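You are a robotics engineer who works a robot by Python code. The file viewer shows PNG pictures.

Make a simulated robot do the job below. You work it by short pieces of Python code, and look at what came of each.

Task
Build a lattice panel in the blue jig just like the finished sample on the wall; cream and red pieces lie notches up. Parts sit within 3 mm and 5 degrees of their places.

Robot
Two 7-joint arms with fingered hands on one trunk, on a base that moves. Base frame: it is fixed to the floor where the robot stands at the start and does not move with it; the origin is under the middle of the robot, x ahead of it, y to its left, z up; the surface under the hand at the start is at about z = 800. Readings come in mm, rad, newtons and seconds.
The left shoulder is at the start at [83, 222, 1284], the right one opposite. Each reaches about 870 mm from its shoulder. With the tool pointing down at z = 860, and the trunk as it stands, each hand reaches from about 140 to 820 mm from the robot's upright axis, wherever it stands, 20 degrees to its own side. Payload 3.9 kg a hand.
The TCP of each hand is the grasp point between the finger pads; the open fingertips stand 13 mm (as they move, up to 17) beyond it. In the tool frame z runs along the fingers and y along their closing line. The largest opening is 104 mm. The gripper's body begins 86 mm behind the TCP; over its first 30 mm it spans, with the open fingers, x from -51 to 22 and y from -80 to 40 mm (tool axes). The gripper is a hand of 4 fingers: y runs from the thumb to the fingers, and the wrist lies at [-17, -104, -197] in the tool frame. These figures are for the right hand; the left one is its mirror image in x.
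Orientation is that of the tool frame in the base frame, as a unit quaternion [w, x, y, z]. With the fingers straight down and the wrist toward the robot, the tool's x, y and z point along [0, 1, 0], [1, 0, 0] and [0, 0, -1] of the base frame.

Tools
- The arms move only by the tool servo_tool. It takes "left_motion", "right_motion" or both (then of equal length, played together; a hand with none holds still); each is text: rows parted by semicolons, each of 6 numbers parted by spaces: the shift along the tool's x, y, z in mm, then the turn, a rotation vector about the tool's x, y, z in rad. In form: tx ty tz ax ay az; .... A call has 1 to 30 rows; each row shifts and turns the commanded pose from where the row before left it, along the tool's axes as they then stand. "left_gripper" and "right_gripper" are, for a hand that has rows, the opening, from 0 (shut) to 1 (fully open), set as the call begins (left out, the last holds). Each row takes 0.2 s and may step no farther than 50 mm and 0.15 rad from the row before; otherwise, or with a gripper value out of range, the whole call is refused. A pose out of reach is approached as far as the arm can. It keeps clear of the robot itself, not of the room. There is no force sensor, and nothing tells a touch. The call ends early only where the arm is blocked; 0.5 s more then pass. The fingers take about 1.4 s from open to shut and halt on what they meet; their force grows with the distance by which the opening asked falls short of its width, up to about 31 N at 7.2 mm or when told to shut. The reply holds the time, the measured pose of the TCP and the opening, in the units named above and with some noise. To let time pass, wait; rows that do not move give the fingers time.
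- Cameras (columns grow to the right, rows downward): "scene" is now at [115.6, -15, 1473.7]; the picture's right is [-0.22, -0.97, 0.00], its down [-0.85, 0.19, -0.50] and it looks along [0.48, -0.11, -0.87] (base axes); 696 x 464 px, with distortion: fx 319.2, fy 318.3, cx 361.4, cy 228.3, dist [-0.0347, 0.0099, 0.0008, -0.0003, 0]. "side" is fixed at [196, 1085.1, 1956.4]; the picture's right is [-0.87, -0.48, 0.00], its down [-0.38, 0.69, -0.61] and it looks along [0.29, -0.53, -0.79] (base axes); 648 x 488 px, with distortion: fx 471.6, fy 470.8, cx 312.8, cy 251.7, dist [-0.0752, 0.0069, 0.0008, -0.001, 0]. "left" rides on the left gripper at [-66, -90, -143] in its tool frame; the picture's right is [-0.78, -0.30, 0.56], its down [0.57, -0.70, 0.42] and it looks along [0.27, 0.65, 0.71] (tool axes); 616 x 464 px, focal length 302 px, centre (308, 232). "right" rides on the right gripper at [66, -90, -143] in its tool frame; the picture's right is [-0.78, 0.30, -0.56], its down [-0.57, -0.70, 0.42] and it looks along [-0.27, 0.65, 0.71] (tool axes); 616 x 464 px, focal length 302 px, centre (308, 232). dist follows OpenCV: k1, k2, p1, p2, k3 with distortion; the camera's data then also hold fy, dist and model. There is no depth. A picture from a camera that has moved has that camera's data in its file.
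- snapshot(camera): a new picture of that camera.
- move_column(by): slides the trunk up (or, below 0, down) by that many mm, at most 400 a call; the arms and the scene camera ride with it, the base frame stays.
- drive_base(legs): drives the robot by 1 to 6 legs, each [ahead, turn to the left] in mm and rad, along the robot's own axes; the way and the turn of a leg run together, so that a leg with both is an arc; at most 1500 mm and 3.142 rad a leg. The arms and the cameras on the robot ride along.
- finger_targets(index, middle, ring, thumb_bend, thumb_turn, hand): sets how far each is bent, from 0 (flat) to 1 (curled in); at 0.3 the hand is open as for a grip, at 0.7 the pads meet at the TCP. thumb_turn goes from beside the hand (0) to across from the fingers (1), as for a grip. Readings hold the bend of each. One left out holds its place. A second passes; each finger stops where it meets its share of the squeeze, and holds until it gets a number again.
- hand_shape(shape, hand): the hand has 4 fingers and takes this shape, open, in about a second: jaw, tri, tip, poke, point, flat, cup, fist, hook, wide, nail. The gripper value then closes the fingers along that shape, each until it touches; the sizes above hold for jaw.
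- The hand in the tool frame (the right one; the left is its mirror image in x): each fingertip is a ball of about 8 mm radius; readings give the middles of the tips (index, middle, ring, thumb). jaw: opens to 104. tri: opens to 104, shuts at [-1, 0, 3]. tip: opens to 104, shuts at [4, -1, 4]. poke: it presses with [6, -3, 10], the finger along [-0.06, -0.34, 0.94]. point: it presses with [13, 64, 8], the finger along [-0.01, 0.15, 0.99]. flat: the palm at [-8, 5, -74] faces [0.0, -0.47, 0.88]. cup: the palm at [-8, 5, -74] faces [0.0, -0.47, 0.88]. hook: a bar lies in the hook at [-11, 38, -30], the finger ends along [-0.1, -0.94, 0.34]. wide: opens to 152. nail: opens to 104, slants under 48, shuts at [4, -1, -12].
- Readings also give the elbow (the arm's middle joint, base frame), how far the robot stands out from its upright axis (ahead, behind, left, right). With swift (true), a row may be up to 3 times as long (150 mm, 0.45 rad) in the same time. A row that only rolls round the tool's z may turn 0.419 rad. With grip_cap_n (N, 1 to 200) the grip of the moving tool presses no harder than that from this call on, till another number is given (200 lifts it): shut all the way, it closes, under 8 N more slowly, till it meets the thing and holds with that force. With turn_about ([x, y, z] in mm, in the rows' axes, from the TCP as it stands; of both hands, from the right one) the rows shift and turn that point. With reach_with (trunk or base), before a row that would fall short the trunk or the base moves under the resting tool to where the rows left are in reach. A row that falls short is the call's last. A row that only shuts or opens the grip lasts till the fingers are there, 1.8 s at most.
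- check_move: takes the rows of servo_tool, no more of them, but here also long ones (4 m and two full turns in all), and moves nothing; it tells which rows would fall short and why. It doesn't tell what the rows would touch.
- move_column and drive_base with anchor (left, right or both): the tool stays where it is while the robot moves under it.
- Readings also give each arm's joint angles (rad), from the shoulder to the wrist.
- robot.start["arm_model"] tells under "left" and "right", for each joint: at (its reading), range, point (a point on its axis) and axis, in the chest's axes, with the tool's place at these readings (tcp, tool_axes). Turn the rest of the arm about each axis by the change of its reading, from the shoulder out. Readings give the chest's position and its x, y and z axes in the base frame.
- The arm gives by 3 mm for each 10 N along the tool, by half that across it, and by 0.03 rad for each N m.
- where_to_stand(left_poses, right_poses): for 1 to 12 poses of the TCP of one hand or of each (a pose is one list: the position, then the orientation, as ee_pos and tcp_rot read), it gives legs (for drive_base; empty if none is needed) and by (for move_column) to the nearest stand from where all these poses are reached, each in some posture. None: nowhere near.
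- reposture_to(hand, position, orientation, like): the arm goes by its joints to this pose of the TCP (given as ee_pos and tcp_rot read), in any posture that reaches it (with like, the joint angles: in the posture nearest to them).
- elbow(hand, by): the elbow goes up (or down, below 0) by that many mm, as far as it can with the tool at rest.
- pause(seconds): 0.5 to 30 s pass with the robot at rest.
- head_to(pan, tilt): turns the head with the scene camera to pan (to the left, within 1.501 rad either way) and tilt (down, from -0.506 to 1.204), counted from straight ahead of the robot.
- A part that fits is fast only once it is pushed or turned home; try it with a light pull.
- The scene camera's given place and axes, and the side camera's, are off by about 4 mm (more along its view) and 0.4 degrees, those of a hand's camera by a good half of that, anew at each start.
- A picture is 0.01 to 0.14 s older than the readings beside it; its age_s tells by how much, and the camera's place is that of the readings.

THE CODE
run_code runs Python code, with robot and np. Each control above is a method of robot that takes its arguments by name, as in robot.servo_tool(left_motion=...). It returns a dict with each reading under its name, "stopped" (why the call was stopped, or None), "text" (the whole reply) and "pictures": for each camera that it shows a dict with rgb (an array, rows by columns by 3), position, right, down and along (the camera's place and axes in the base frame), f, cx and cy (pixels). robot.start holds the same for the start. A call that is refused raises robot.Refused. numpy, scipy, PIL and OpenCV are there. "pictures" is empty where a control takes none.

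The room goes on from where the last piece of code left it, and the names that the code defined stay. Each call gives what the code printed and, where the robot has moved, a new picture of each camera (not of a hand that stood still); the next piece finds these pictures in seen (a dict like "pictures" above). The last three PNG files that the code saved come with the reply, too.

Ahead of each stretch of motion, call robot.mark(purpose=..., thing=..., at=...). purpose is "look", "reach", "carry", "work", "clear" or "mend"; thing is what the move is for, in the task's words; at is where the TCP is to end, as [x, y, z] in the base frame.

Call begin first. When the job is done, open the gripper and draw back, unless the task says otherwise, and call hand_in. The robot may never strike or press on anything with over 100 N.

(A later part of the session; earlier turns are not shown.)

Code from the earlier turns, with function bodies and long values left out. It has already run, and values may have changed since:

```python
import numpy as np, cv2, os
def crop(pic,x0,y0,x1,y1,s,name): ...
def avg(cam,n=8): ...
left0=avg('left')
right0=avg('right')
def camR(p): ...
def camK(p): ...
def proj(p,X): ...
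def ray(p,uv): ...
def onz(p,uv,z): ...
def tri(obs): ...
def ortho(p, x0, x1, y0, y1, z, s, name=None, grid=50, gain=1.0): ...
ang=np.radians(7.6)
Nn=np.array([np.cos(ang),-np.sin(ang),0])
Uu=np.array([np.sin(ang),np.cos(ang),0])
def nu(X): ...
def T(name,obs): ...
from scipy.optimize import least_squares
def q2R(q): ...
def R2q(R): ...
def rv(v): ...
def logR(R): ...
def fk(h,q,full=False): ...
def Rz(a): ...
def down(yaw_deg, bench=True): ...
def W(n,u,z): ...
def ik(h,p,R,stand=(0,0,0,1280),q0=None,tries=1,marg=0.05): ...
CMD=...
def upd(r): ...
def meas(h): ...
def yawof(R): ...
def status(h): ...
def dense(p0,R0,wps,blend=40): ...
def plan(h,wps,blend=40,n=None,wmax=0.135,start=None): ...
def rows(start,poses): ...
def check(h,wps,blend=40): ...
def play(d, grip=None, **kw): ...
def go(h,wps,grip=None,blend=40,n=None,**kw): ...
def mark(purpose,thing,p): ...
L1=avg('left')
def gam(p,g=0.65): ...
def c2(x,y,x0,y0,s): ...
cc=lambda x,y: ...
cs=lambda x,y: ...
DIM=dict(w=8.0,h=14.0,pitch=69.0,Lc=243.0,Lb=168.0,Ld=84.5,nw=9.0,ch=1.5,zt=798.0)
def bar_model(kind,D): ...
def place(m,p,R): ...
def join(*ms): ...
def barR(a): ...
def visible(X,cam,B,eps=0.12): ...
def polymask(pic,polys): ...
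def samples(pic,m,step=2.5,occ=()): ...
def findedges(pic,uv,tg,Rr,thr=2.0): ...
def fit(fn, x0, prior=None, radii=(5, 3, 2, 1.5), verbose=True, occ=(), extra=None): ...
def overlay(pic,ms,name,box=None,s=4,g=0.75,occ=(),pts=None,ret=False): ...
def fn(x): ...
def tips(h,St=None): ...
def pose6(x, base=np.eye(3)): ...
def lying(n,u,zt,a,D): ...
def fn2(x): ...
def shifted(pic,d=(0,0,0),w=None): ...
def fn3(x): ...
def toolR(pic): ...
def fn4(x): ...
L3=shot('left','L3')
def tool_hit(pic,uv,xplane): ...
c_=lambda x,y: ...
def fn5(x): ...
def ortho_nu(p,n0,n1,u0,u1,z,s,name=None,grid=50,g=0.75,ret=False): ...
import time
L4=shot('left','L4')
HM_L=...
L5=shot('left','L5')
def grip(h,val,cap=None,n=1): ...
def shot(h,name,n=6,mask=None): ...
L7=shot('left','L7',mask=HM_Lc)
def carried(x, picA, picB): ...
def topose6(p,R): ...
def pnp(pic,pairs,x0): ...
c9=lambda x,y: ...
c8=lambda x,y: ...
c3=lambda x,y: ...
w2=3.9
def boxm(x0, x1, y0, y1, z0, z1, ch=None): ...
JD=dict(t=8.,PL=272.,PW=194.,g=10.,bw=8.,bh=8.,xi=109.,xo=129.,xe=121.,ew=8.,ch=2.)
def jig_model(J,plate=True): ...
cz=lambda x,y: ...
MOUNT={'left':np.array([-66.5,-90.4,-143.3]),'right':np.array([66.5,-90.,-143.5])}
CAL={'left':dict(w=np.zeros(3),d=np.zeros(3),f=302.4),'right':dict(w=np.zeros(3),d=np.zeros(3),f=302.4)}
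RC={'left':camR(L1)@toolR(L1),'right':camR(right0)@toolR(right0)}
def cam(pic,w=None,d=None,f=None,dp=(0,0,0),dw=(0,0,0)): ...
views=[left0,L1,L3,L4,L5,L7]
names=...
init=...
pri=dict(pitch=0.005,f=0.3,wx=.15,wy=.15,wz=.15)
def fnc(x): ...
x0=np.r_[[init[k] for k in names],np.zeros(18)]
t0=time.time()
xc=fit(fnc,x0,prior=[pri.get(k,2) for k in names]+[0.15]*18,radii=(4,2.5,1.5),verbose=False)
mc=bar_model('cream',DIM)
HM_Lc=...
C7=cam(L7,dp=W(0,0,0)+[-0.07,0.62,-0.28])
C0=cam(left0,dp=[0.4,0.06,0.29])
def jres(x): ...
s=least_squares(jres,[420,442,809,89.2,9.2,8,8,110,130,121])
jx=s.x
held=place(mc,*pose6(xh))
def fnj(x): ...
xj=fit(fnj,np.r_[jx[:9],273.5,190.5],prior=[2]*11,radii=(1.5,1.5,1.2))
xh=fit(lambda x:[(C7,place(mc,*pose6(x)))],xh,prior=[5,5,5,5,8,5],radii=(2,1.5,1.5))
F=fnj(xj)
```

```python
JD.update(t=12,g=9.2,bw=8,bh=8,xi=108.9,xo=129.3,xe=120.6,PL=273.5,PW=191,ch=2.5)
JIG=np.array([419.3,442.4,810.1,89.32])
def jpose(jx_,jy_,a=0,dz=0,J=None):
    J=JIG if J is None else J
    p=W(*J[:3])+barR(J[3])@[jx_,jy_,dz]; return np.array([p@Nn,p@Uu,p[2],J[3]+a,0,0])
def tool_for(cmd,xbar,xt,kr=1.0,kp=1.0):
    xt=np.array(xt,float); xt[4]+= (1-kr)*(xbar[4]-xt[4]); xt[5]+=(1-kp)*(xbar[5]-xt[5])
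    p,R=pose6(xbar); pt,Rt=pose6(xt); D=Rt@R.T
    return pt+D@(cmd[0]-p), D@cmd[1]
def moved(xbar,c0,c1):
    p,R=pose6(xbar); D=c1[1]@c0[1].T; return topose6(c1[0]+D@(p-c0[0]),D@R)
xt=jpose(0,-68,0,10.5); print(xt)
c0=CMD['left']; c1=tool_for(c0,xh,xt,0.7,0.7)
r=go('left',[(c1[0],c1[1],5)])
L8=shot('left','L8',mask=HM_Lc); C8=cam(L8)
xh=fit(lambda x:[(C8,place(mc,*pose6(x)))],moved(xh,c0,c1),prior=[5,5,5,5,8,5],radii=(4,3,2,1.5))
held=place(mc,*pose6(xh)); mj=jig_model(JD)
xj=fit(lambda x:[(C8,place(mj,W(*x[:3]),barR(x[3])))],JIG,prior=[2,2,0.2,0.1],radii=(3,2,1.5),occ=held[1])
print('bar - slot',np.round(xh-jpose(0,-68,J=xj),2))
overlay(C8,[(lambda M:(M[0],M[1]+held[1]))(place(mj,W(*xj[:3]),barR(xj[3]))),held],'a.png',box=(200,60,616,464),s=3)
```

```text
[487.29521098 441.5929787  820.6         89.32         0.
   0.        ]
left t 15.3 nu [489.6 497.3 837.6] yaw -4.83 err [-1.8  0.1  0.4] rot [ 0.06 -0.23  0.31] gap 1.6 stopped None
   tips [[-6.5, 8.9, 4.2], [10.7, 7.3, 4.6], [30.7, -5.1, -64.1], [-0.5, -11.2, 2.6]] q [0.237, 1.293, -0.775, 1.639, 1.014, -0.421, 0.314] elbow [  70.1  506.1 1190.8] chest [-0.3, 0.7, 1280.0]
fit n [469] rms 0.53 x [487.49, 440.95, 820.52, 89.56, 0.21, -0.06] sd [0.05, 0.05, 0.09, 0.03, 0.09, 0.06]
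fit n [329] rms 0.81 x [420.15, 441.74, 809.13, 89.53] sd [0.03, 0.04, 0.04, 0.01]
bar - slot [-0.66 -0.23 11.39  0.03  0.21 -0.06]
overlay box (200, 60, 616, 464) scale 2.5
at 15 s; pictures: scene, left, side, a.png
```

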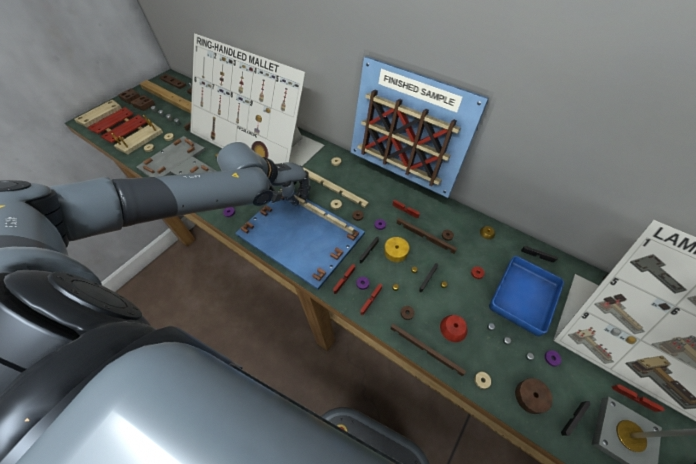

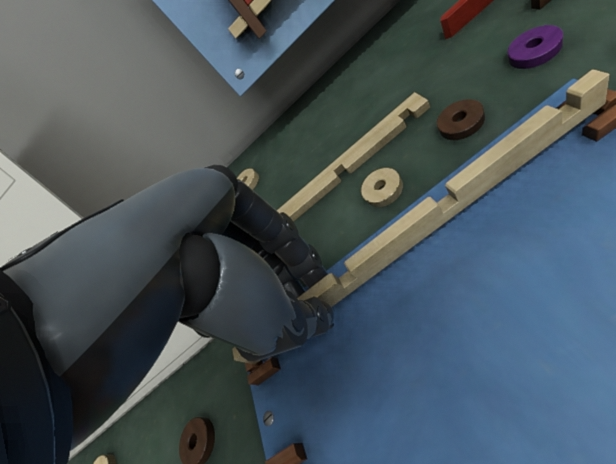

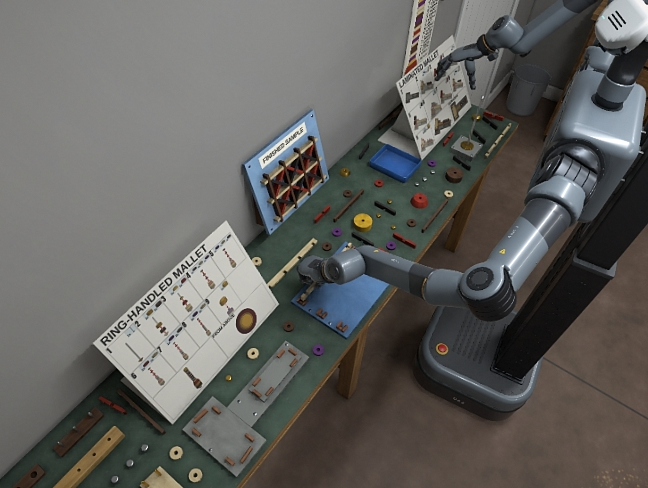

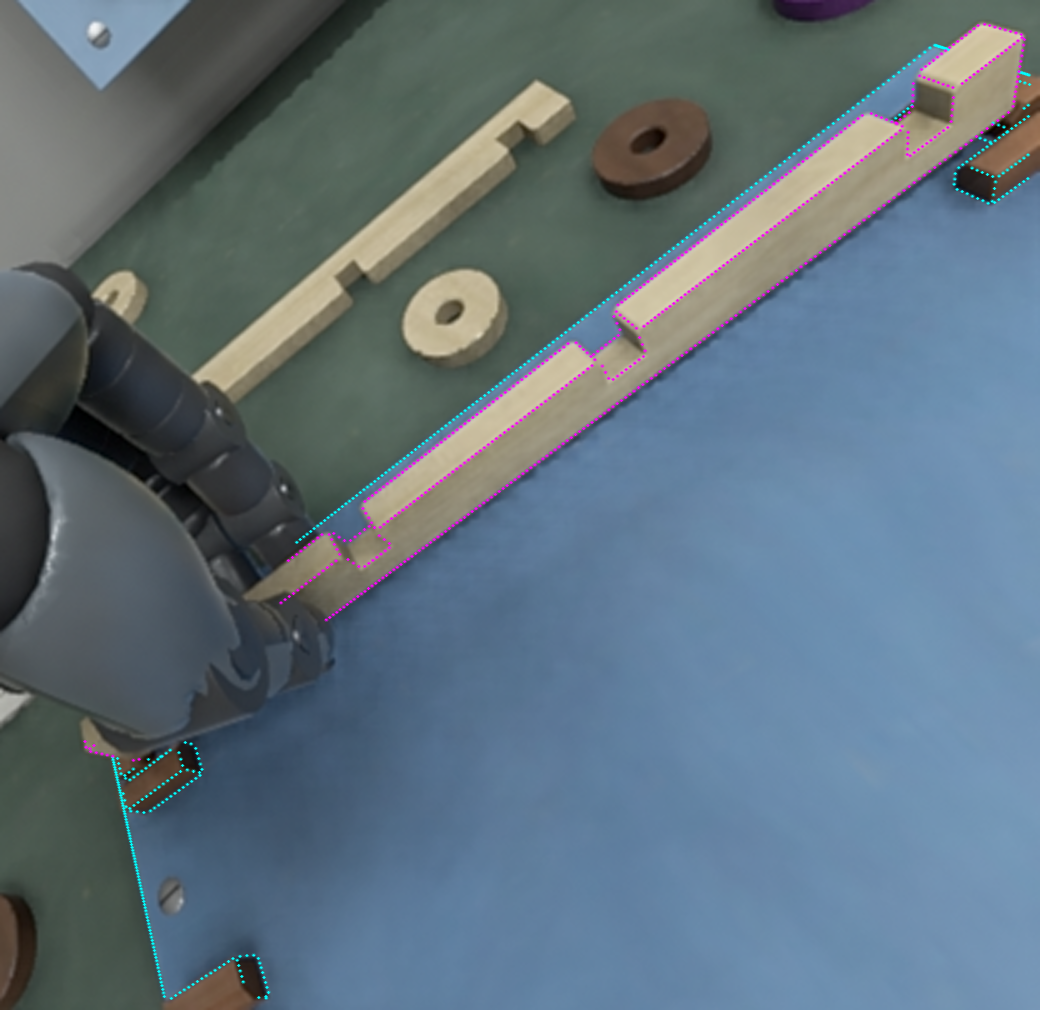

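```python
c0=CMD['left']; c1=(c0[0]+W(0.5,0.2,-10.9),c0[1])
r=go('left',[(c1[0],c1[1],4)])
L9=shot('left','L9',mask=HM_Lc); C9=cam(L9)
xh=fit(lambda x:[(C9,place(mc,*pose6(x)))],moved(xh,c0,c1),prior=[5,5,5,5,8,5],radii=(4,3,2,1.5))
held=place(mc,*pose6(xh))
xj=fit(lambda x:[(C9,place(mj,W(*x[:3]),barR(x[3])))],JIG,prior=[2,2,0.2,0.1],radii=(3,2,1.5),occ=held[1])
print('bar - slot',np.round(xh-jpose(0,-68,J=xj),2))
crop(gam(L9,0.7),500,50,616,170,8,'a.png')
```

```text
left t 16.4 nu [490.8 498.  825.6] yaw -4.83 err [-1.1  0.5 -0.7] rot [ 0.06 -0.23  0.31] gap 2.0 stopped None
   tips [[-6.5, 8.9, 4.2], [10.7, 7.3, 4.6], [30.3, -3.9, -63.2], [-0.5, -11.2, 2.6]] q [0.243, 1.265, -0.785, 1.607, 1.009, -0.408, 0.3] elbow [  72.3  504.8 1185.6] chest [-0.1, 0.7, 1280.0]
fit n [468] rms 0.57 x [488.35, 441.45, 809.74, 89.76, -0.91, -0.18] sd [0.05, 0.05, 0.08, 0.03, 0.09, 0.05]
fit n [382] rms 0.94 x [420.25, 441.9, 809.28, 89.46] sd [0.03, 0.03, 0.03, 0.01]
bar - slot [ 0.11  0.19  0.46  0.3  -0.91 -0.18]
at 16 s; pictures: scene, left, side, a.png
```

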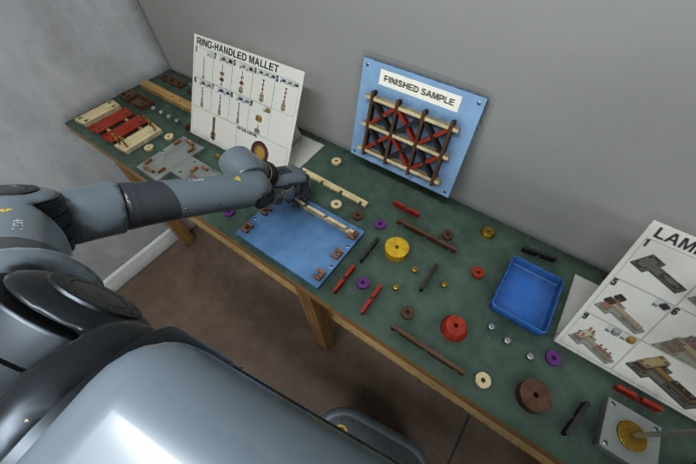

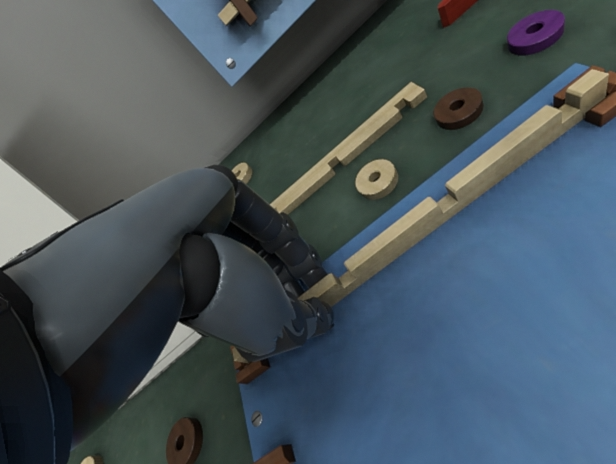

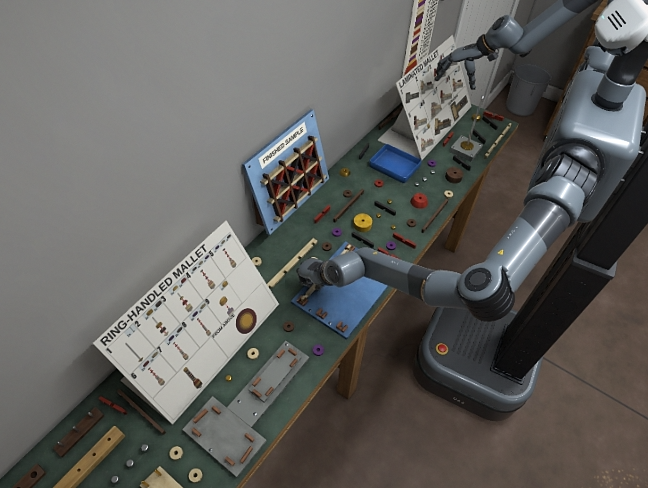

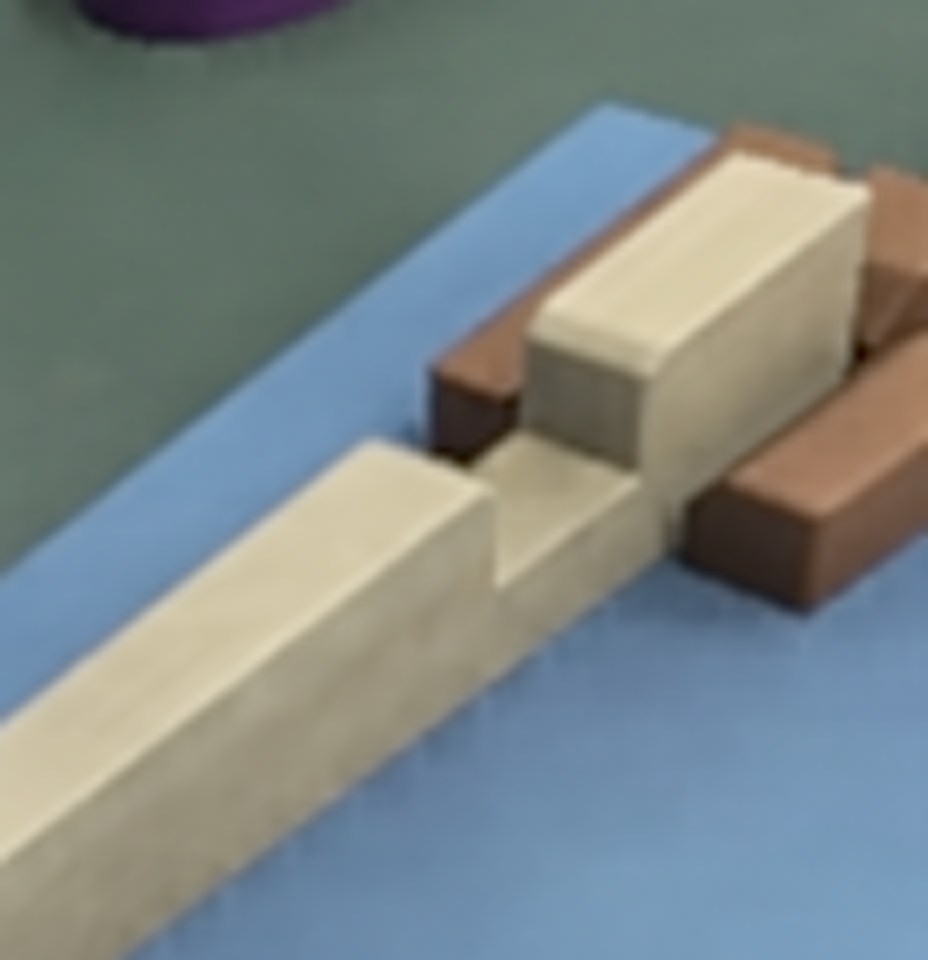

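```python
c0=CMD['left']
mark('clear','cream piece',c0[0]+[0,0,40])
r=grip('left',0.22)
r=go('left',[(c0[0]+[0,0,25],c0[1],20),(W(545,515,868),down(-1.4),35)],blend=15)
L10=shot('left','L10',mask=HM_L); C10=cam(L10)
def lat(J,items):
    return join(place(mj,W(*J[:3]),barR(J[3])),*[place(m,*pose6(jpose(jx_,jy_,a,J=J))) for m,jx_,jy_,a in items])
ITEMS=[(mc,0,-68,0)]
xj=fit(lambda x:[(C10,lat(x,ITEMS))],JIG,prior=[2,2,1,0.3],radii=(3,2,1.5))
xa=fit(lambda x:[(C10,place(mc,*lying(*x,DIM)))],[606.8,472.2,797.8,88.6],prior=[5,5,5,3],radii=(3,2,1.5))
overlay(C10,[lat(xj,ITEMS),place(mc,*lying(*xa,DIM))],'a.png',box=(200,60,616,464),s=3)
```

```text
left t 18.0 nu [490.9 497.8 825.4] yaw -4.74 err [-1.1  0.3 -0.9] rot [ 0.05 -0.23  0.4 ] gap 22.0 stopped None
   tips [[-8.0, 19.1, 3.6], [11.4, 19.8, 3.9], [29.8, -6.8, -55.5], [0.3, -20.9, 2.5]] q [0.243, 1.265, -0.785, 1.607, 1.007, -0.41, 0.302] elbow [  72.3  504.8 1185.6] chest [-0.1, 0.6, 1280.0]
left t 19.3 nu [544.7 514.7 867.1] yaw -1.32 err [-0.3 -0.3 -0.9] rot [ 0.16 -0.01  0.08] gap 22.0 stopped None
   tips [[-8.0, 19.1, 3.6], [11.4, 19.8, 3.9], [29.9, -7.6, -54.2], [0.3, -20.9, 2.5]] q [0.424, 1.218, -0.791, 1.496, 1.108, -0.567, 0.26] elbow [ 110.   498.  1185.4] chest [-0.4, 0.6, 1280.0]
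fit n [732] rms 0.62 x [418.75, 442.09, 809.34, 89.57] sd [0.02, 0.04, 0.08, 0.01]
fit n [310] rms 0.56 x [606.53, 472.93, 797.32, 88.53] sd [0.11, 0.06, 0.16, 0.03]
overlay box (200, 60, 616, 464) scale 2.5
at 19 s; pictures: scene, left, side, a.png
```

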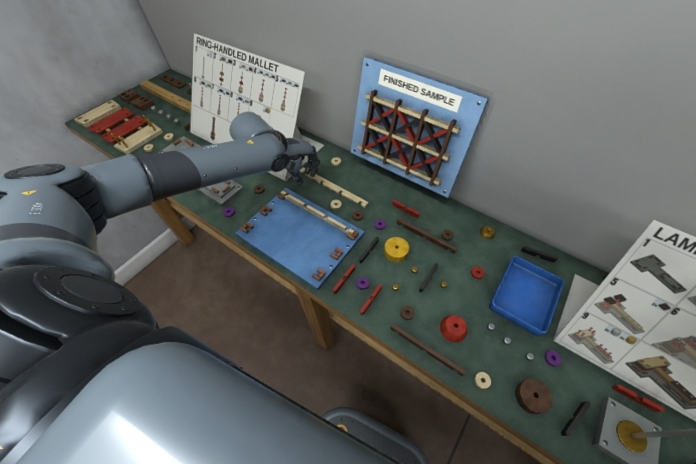

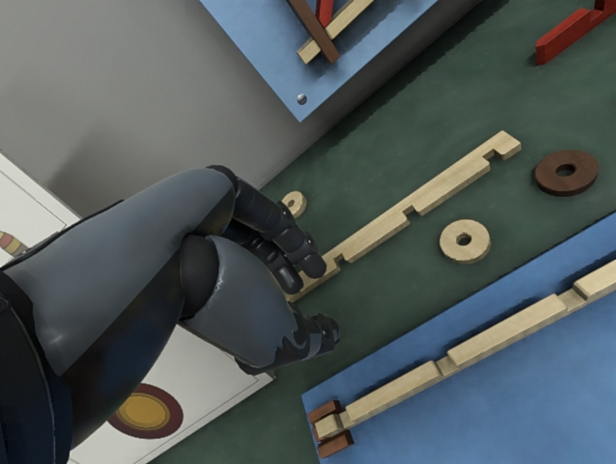

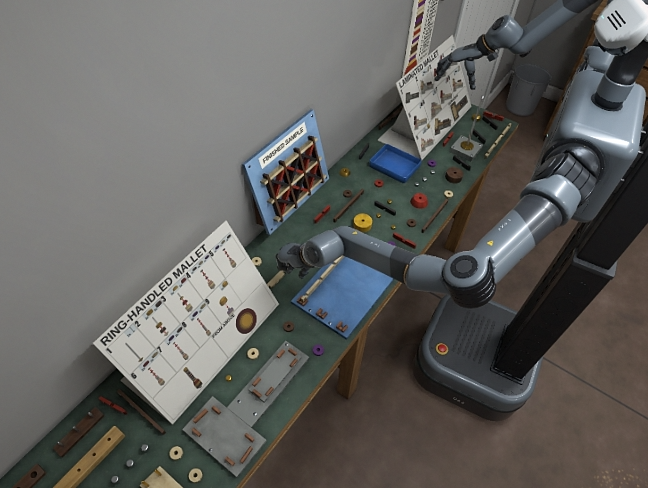

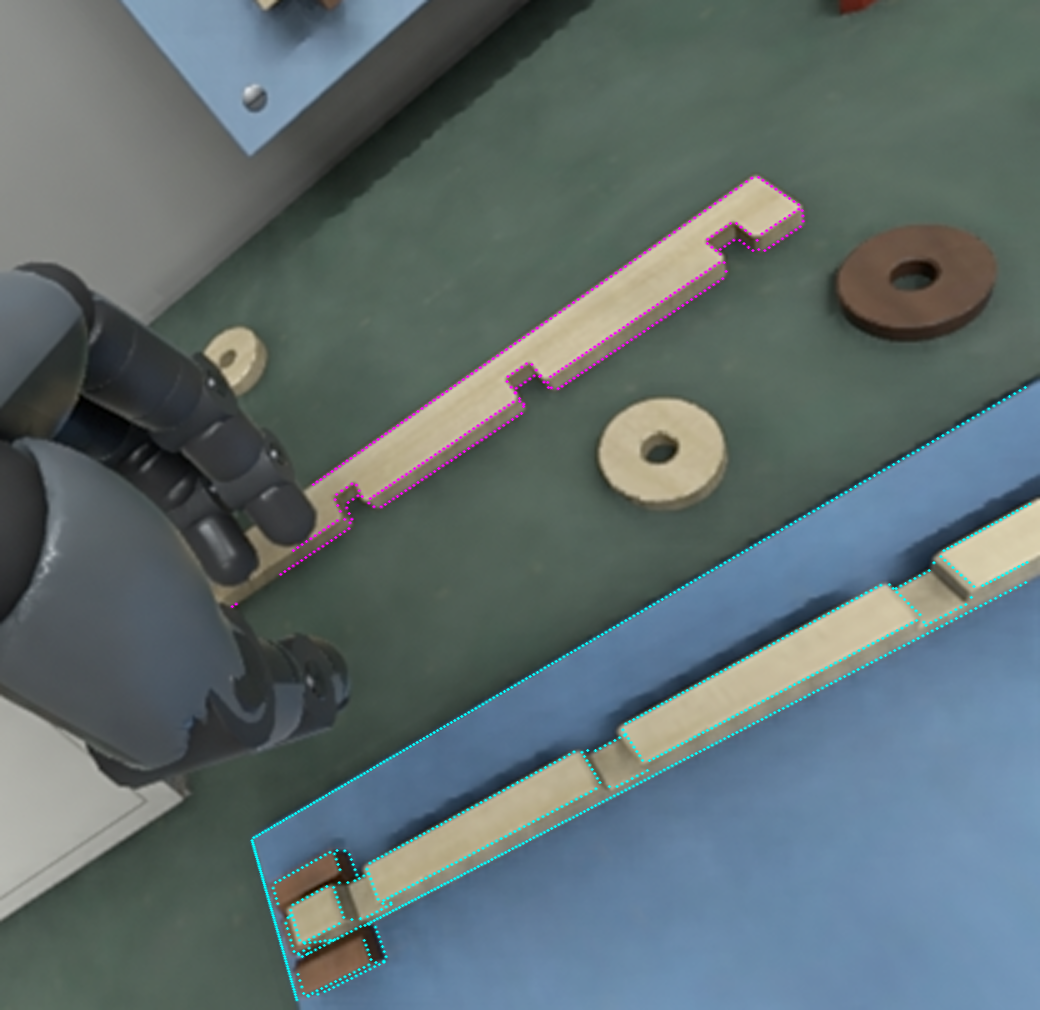

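```python
def stand(n,u,hd,z): p=W(n,u,0); return (p[0],p[1],np.radians(hd)-ang,z)
def lean(R,deg): return R@rv([0,np.radians(deg),0])
req=[('C',(316,-458,814),0),('k4',(375,-252,814),-110),('k5',(388,-435,814),58),('k6',(385,-542,814),63),('r5',(380,-588,814),100),('k3',(693,-96,814),8),('r4',(475,-360,814),3),
     ('mid',(420,387,826),0),('near',(352,442,826),0),('c1',(455,374,826),45),('c2',(455,374,826),-45),('c3',(455,442,826),45),('c4',(455,442,826),-45),('c5',(387,442,826),-45),('b',(400,476,826),90)]
t0=time.time()
for st in [(0,0,7.6,1280),(0,0,40,1200),(0,0,55,1200),(40,40,30,1200),(40,40,45,1200),(60,80,30,1200),(60,80,45,1200),(70,140,20,1200),(70,140,35,1200)]:
    print(st,[(k,int(ik('right',W(*p_),down(y),stand(*st),tries=5,marg=0.1)[0])) for k,p_,y in req])
print(time.time()-t0)
```

```text
(0, 0, 7.6, 1280) [('C', 0), ('k4', 0), ('k5', 0), ('k6', 0), ('r5', 0), ('k3', 0), ('r4', 0), ('mid', 51), ('near', 90), ('c1', 1), ('c2', 96), ('c3', 61), ('c4', 143), ('c5', 141), ('b', 83)]
(0, 0, 40, 1200) [('C', 0), ('k4', 0), ('k5', 0), ('k6', 0), ('r5', 0), ('k3', 0), ('r4', 0), ('mid', 0), ('near', 0), ('c1', 0), ('c2', 0), ('c3', 0), ('c4', 16), ('c5', 4), ('b', 0)]
(0, 0, 55, 1200) [('C', 0), ('k4', 2), ('k5', 0), ('k6', 0), ('r5', 18), ('k3', 0), ('r4', 0), ('mid', 0), ('near', 0), ('c1', 0), ('c2', 0), ('c3', 0), ('c4', 0), ('c5', 0), ('b', 0)]
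(40, 40, 30, 1200) [('C', 0), ('k4', 0), ('k5', 0), ('k6', 0), ('r5', 0), ('k3', 0), ('r4', 0), ('mid', 0), ('near', 0), ('c1', 0), ('c2', 0), ('c3', 0), ('c4', 10), ('c5', 10), ('b', 0)]
(40, 40, 45, 1200) [('C', 0), ('k4', 3), ('k5', 0), ('k6', 0), ('r5', 16), ('k3', 0), ('r4', 0), ('mid', 0), ('near', 0), ('c1', 0), ('c2', 0), ('c3', 0), ('c4', 0), ('c5', 0), ('b', 0)]
(60, 80, 30, 1200) [('C', 0), ('k4', 0), ('k5', 0), ('k6', 0), ('r5', 13), ('k3', 0), ('r4', 0), ('mid', 0), ('near', 0), ('c1', 0), ('c2', 0), ('c3', 0), ('c4', 0), ('c5', 0), ('b', 0)]
(60, 80, 45, 1200) [('C', 0), ('k4', 0), ('k5', 0), ('k6', 0), ('r5', 40), ('k3', 0), ('r4', 0), ('mid', 0), ('near', 0), ('c1', 0), ('c2', 0), ('c3', 0), ('c4', 0), ('c5', 0), ('b', 0)]
(70, 140, 20, 1200) [('C', 0), ('k4', 0), ('k5', 0), ('k6', 0), ('r5', 42), ('k3', 0), ('r4', 0), ('mid', 0), ('near', 0), ('c1', 0), ('c2', 0), ('c3', 0), ('c4', 0), ('c5', 0), ('b', 0)]
(70, 140, 35, 1200) [('C', 0), ('k4', 0), ('k5', 0), ('k6', 21), ('r5', 61), ('k3', 0), ('r4', 0), ('mid', 0), ('near', 0), ('c1', 0), ('c2', 0), ('c3', 0), ('c4', 0), ('c5', 0), ('b', 0)]
11.068821430206299
at 19 s; pictures: none, as the robot has not moved
```

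```python
p,R=pose6(xh); o=C9['Rt'].T@(p-C9['tcp']); ax=C9['Rt'].T@R[:,0]; print('bar bottom line at tool x=0',o-ax*o[0]/ax[0])
CAL['left']['d']=np.array([-1.9,2.6,0.0]); JIG=np.array([419.5+2.6,442.1-1.9,809.5,89.45])
xa=np.array([606.7+2.6,472.5-1.9,797.7,88.55])
mark('mend','cream piece',W(600.8,494,805))
upd(robot.hand_shape(shape='nail',hand='left')); status('left')
r=go('left',[(W(600.8,494,835),down(-1.45),25)],grip=0.29,n=6)
L11=shot('left','L11',mask=HM_L); C11=cam(L11)
xa=fit(lambda x:[(C11,place(mc,*lying(*x,DIM)))],xa,prior=[5,5,5,3],radii=(3,2,1.5))
overlay(C11,[place(mc,*lying(*xa,DIM))],'a.png',box=(180,130,480,430),s=4,pts=[(t,8) for t in tips('left')],g=0.6)
```

```text
bar bottom line at tool x=0 [ 0.         -3.48682109 16.22059118]
left t 20.2 nu [544.9 515.  866.8] yaw -1.32 err [-0.1 -0.  -1.2] rot [ 0.24 -0.1   0.08] gap 102.7 stopped None
   tips [[-12.4, 57.0, 3.3], [11.2, -3.1, -43.6], [29.9, -7.6, -54.2], [-0.2, -59.2, 2.4]] q [0.422, 1.218, -0.789, 1.497, 1.105, -0.565, 0.264] elbow [ 112.2  496.8 1189.1] chest [0.1, 0.6, 1280.0]
left t 21.9 nu [599.7 494.2 834.9] yaw -1.32 err [-1.1  0.2 -0.1] rot [0.25 0.06 0.13] gap 33.7 stopped None
   tips [[-9.2, 21.0, -12.1], [11.0, -2.9, -46.8], [29.9, -7.6, -54.2], [-0.5, -27.7, -12.9]] q [0.581, 0.986, -0.855, 1.216, 1.094, -0.578, 0.175] elbow [ 169.3  461.  1152.2] chest [-0.1, 0.6, 1280.0]
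fit n [346] rms 0.55 x [609.69, 470.61, 797.87, 88.61] sd [0.06, 0.05, 0.11, 0.02]
overlay box (180, 130, 480, 430) scale 4.0
at 22 s; pictures: scene, left, side, a.png
```

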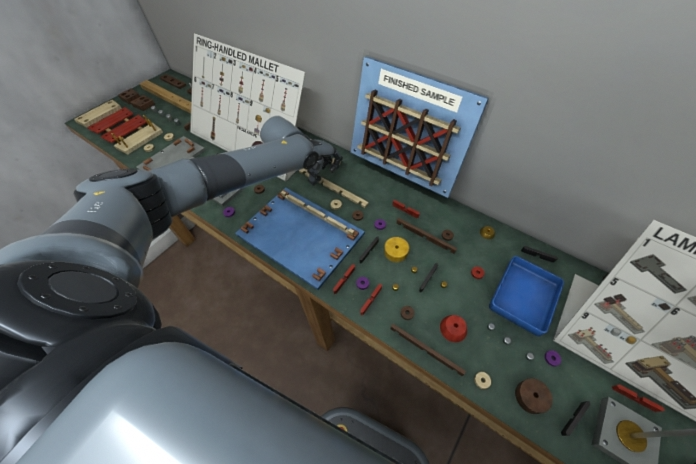

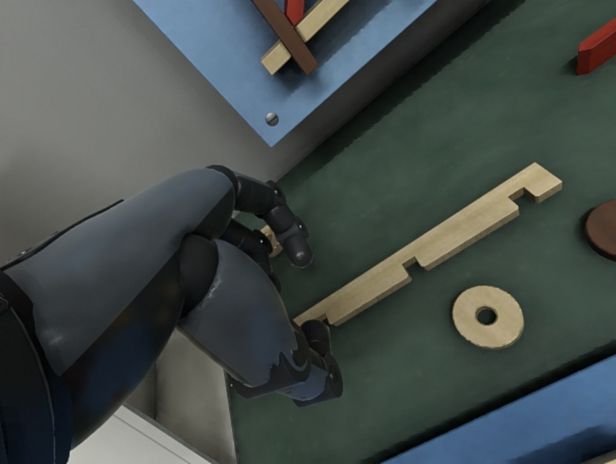

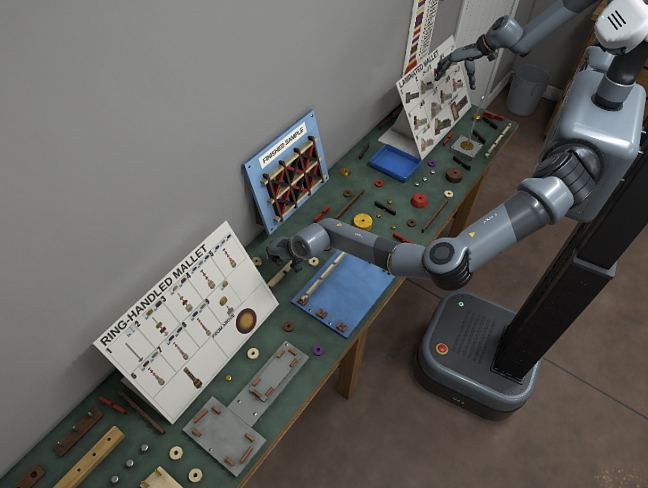

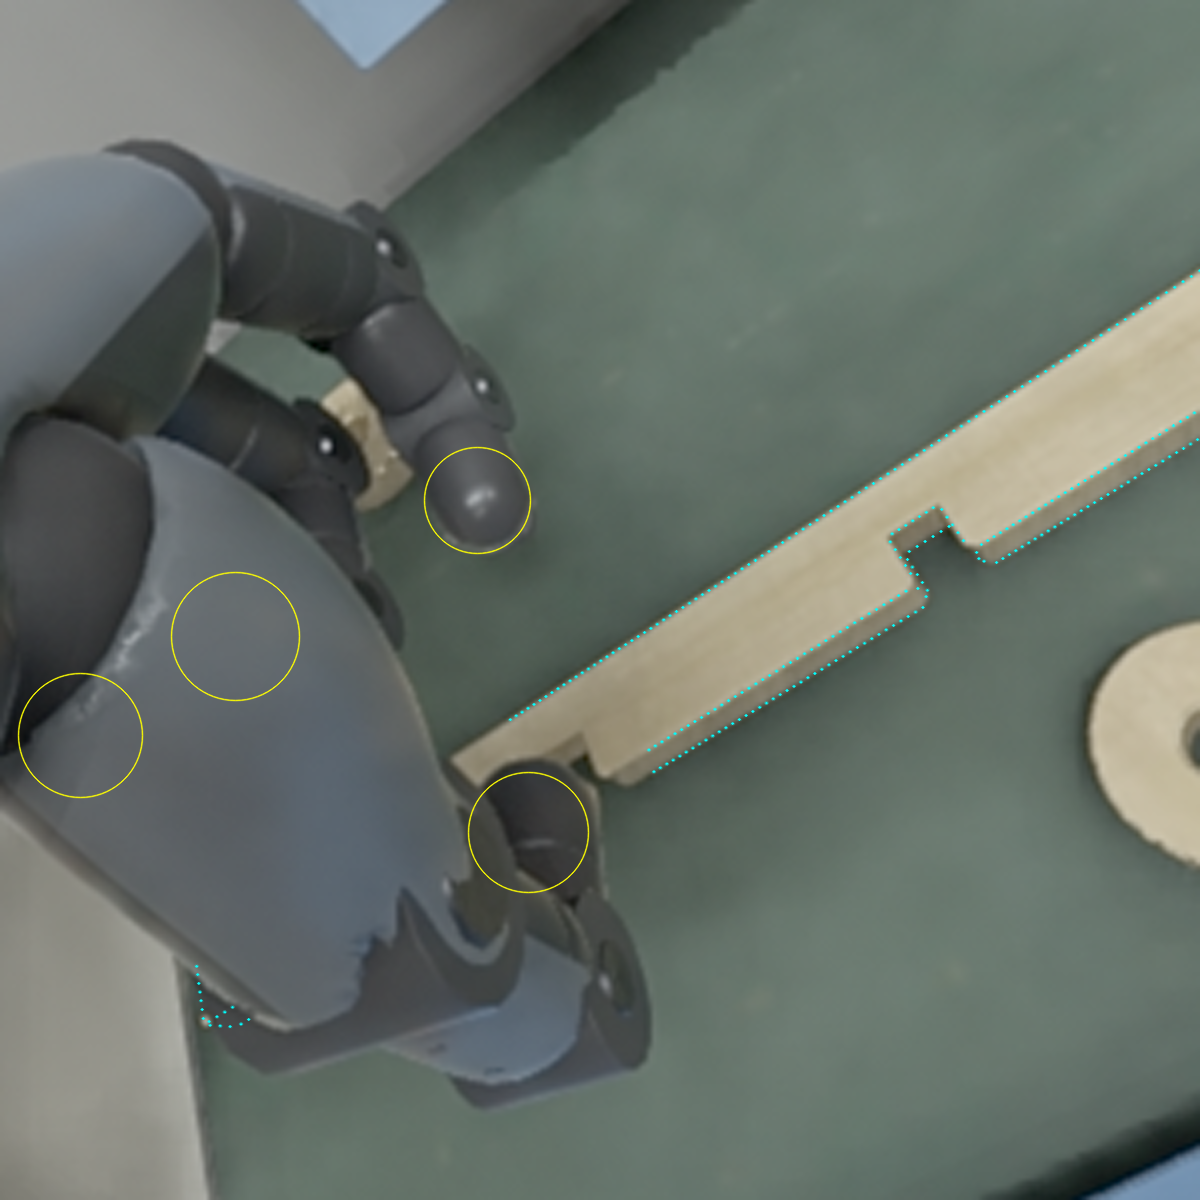

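```python
r=go('left',[(W(604.4,494,812),down(-1.45),15),(W(604.4,494,795),down(-1.45),6)],blend=5)
L12=shot('left','L12',mask=HM_L); C12=cam(L12)
xa=fit(lambda x:[(C12,place(mc,*lying(*x,DIM)))],xa,prior=[5,5,5,3],radii=(3,2,1.5))
overlay(C12,[place(mc,*lying(*xa,DIM))],'a.png',box=(180,130,480,430),s=4,pts=[(t,8) for t in tips('left')],g=0.6)
```

```text
left t 23.4 nu [604.2 493.9 796.7] yaw -1.32 err [-0.2 -0.1  1.7] rot [ 0.24 -0.1   0.13] gap 30.9 stopped None
   tips [[-9.1, 21.3, -12.5], [11.0, -2.9, -46.8], [29.9, -7.6, -54.2], [-1.3, -23.7, -13.0]] q [0.606, 0.878, -0.88, 1.047, 1.131, -0.515, 0.079] elbow [ 186.1  440.5 1135.2] chest [-0.1, 0.5, 1280.1]
fit n [443] rms 0.65 x [609.34, 470.38, 797.79, 88.52] sd [0.03, 0.03, 0.04, 0.01]
overlay box (180, 130, 480, 430) scale 4.0
at 23 s; pictures: scene, left, side, a.png
```

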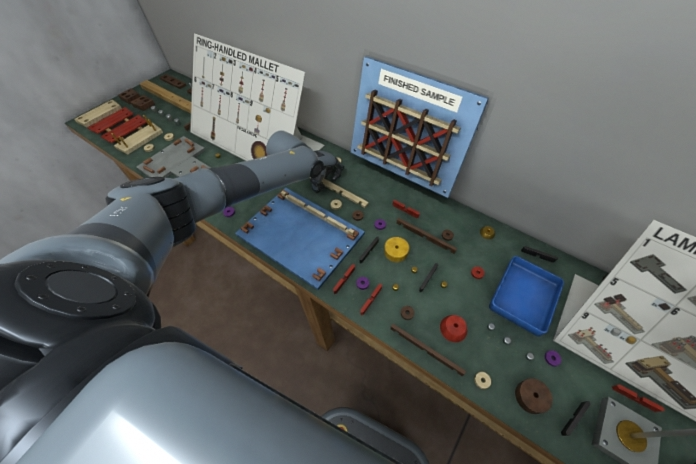

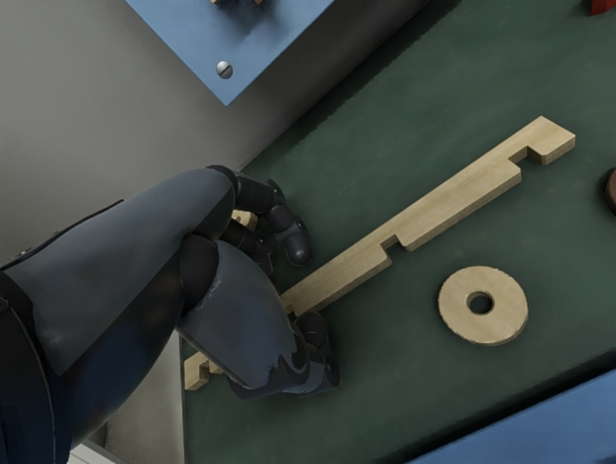

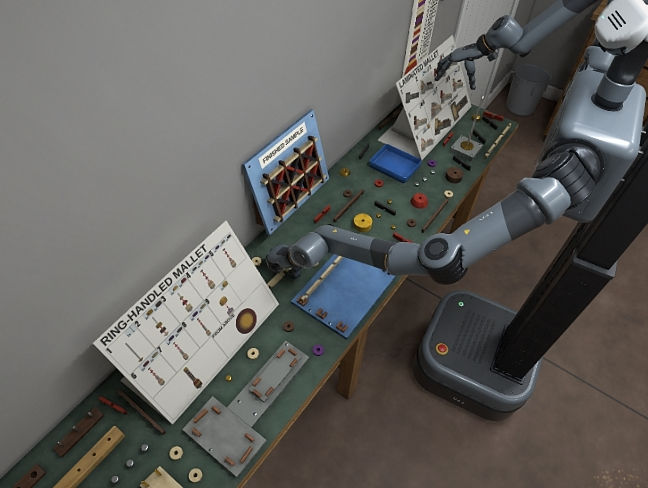

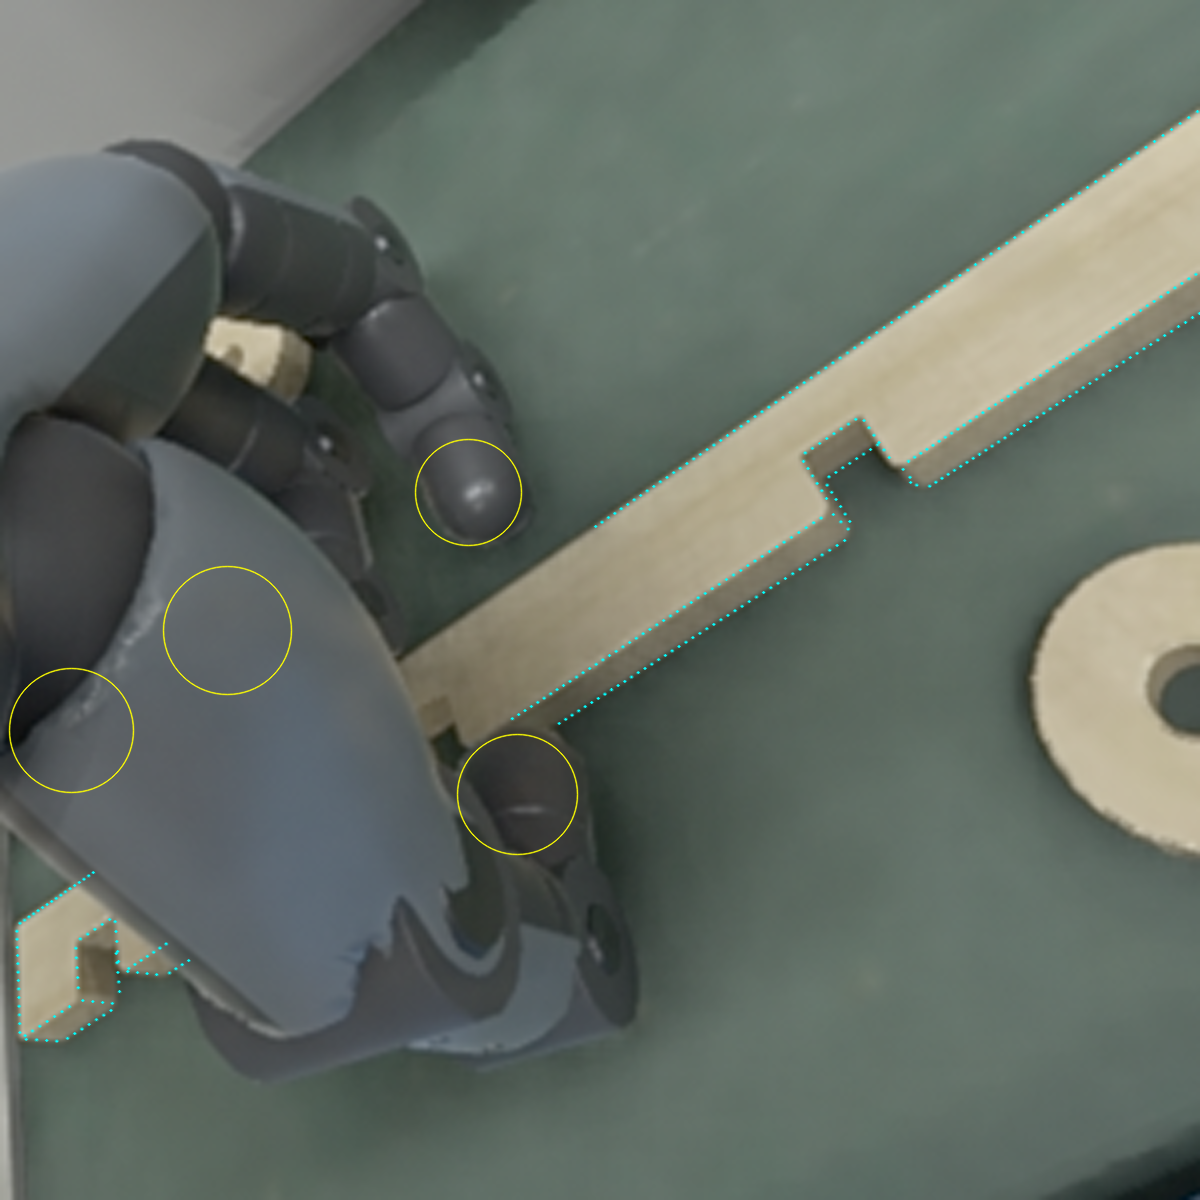

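```python
r=grip('left',0,5,n=3)
L13=shot('left','L13',mask=HM_L); C13=cam(L13)
crop(gam(L13,0.6),180,130,480,430,4,'a.png')
```

```text
left t 24.9 nu [604.5 494.6 794.4] yaw -1.32 err [ 0.1  0.6 -0.6] rot [ 0.24 -0.1   0.13] gap 16.1 stopped None
   tips [[-8.2, 12.4, -13.6], [11.1, -3.1, -50.1], [30.6, -6.8, -57.6], [0.1, -17.8, -14.3]] q [0.606, 0.878, -0.881, 1.047, 1.131, -0.515, 0.079] elbow [ 186.1  440.5 1135.2] chest [-0.2, 0.5, 1280.0]
at 25 s; pictures: scene, left, side, a.png
```

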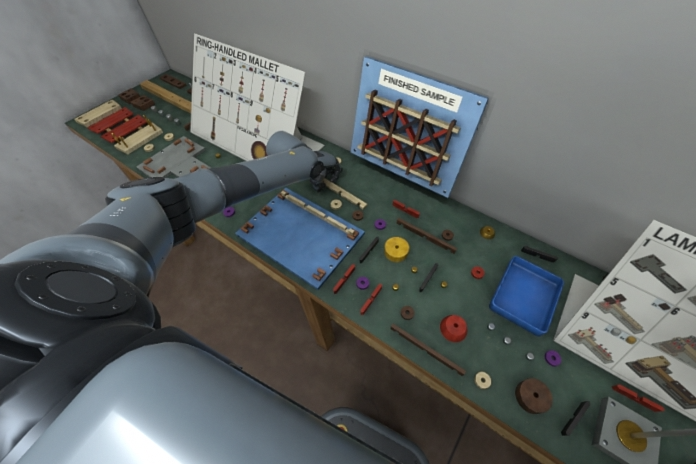

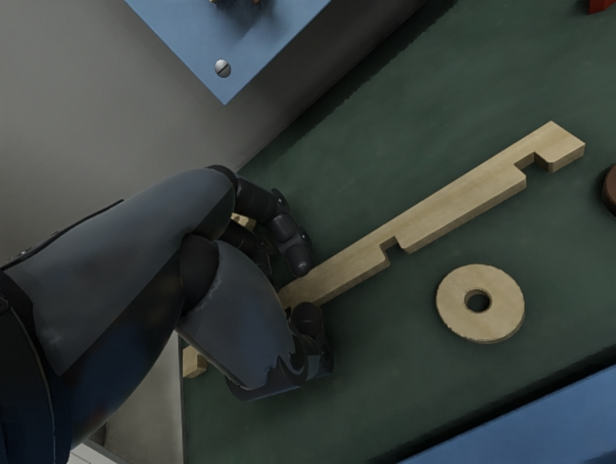

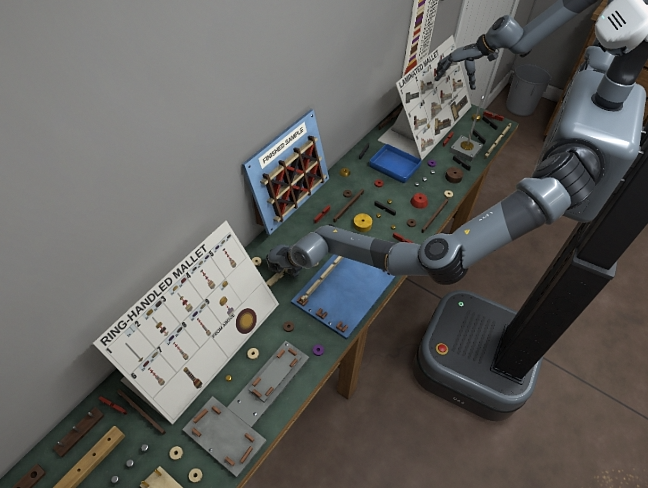

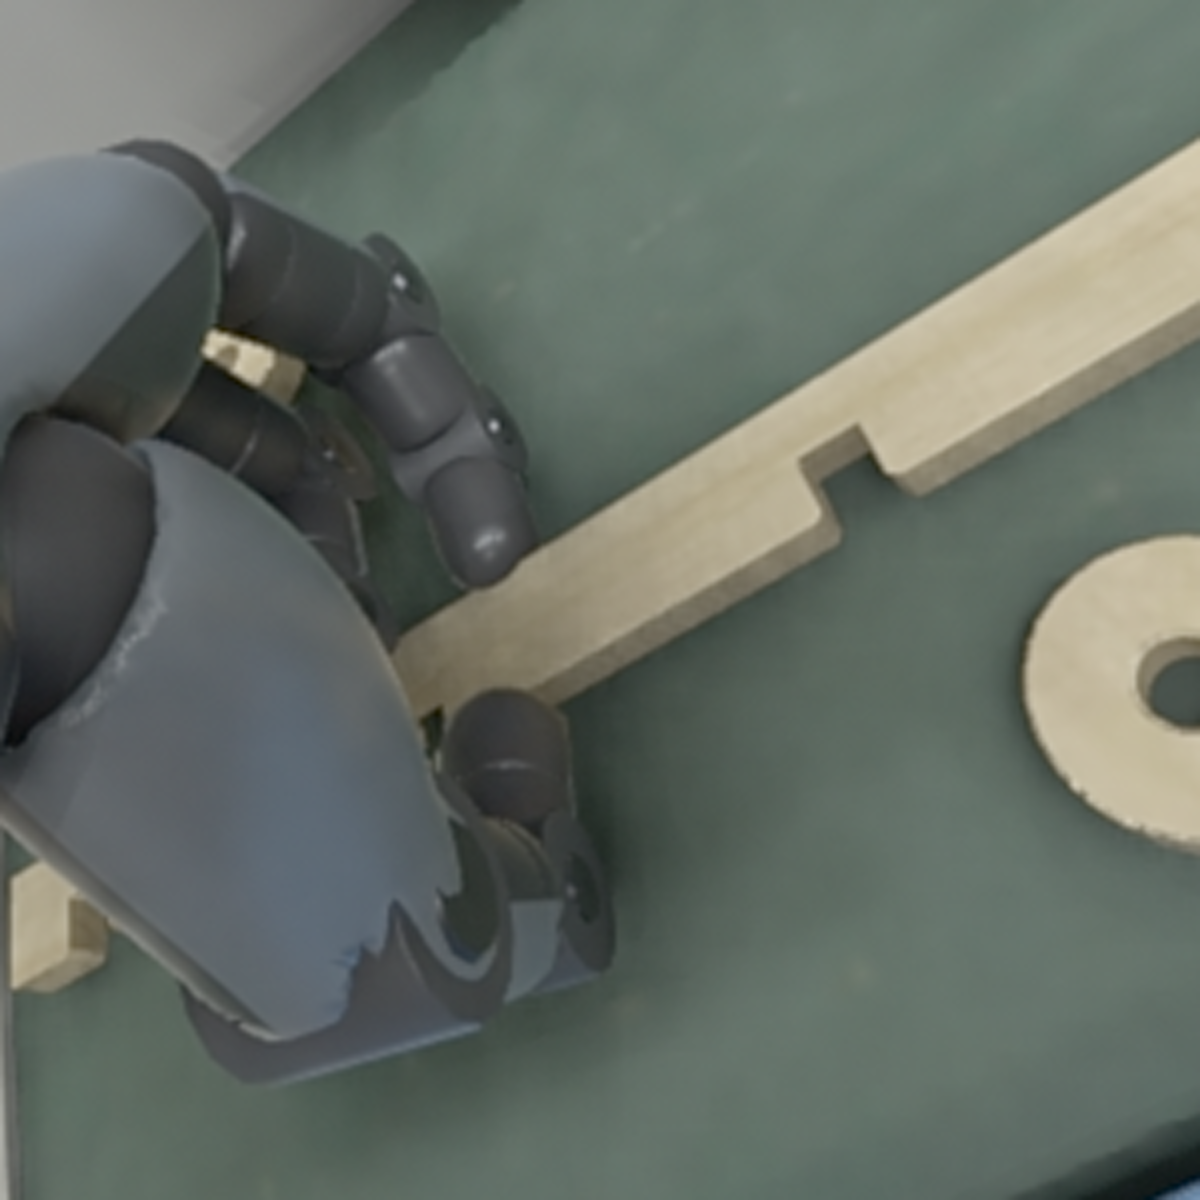

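```python
c0=CMD['left']
r=go('left',[(c0[0]+W(0,0,24),c0[1],8)],n=3)
HM_Ln=[[(0,268),(120,190),(210,162),(280,185),(318,250),(312,278),(290,280),(285,300),(322,298),(338,375),(245,403),(180,325),(70,464),(0,464)]]
L14=shot('left','L14',mask=HM_Ln); C14=cam(L14)
crop(gam(L14,0.7),150,80,616,430,3,'a.png')
```

```text
left t 25.9 nu [603.7 493.5 819.7] yaw -1.32 err [-0.7 -0.5  0.7] rot [ 0.24 -0.1   0.13] gap 14.1 stopped None
   tips [[-8.3, 11.8, -12.6], [11.5, -2.1, -56.1], [30.0, -4.5, -62.7], [-0.1, -16.7, -14.0]] q [0.592, 0.935, -0.859, 1.141, 1.1, -0.557, 0.136] elbow [ 173.7  453.2 1145. ] chest [-0.1, 0.6, 1280.0]
at 26 s; pictures: scene, left, side, a.png
```

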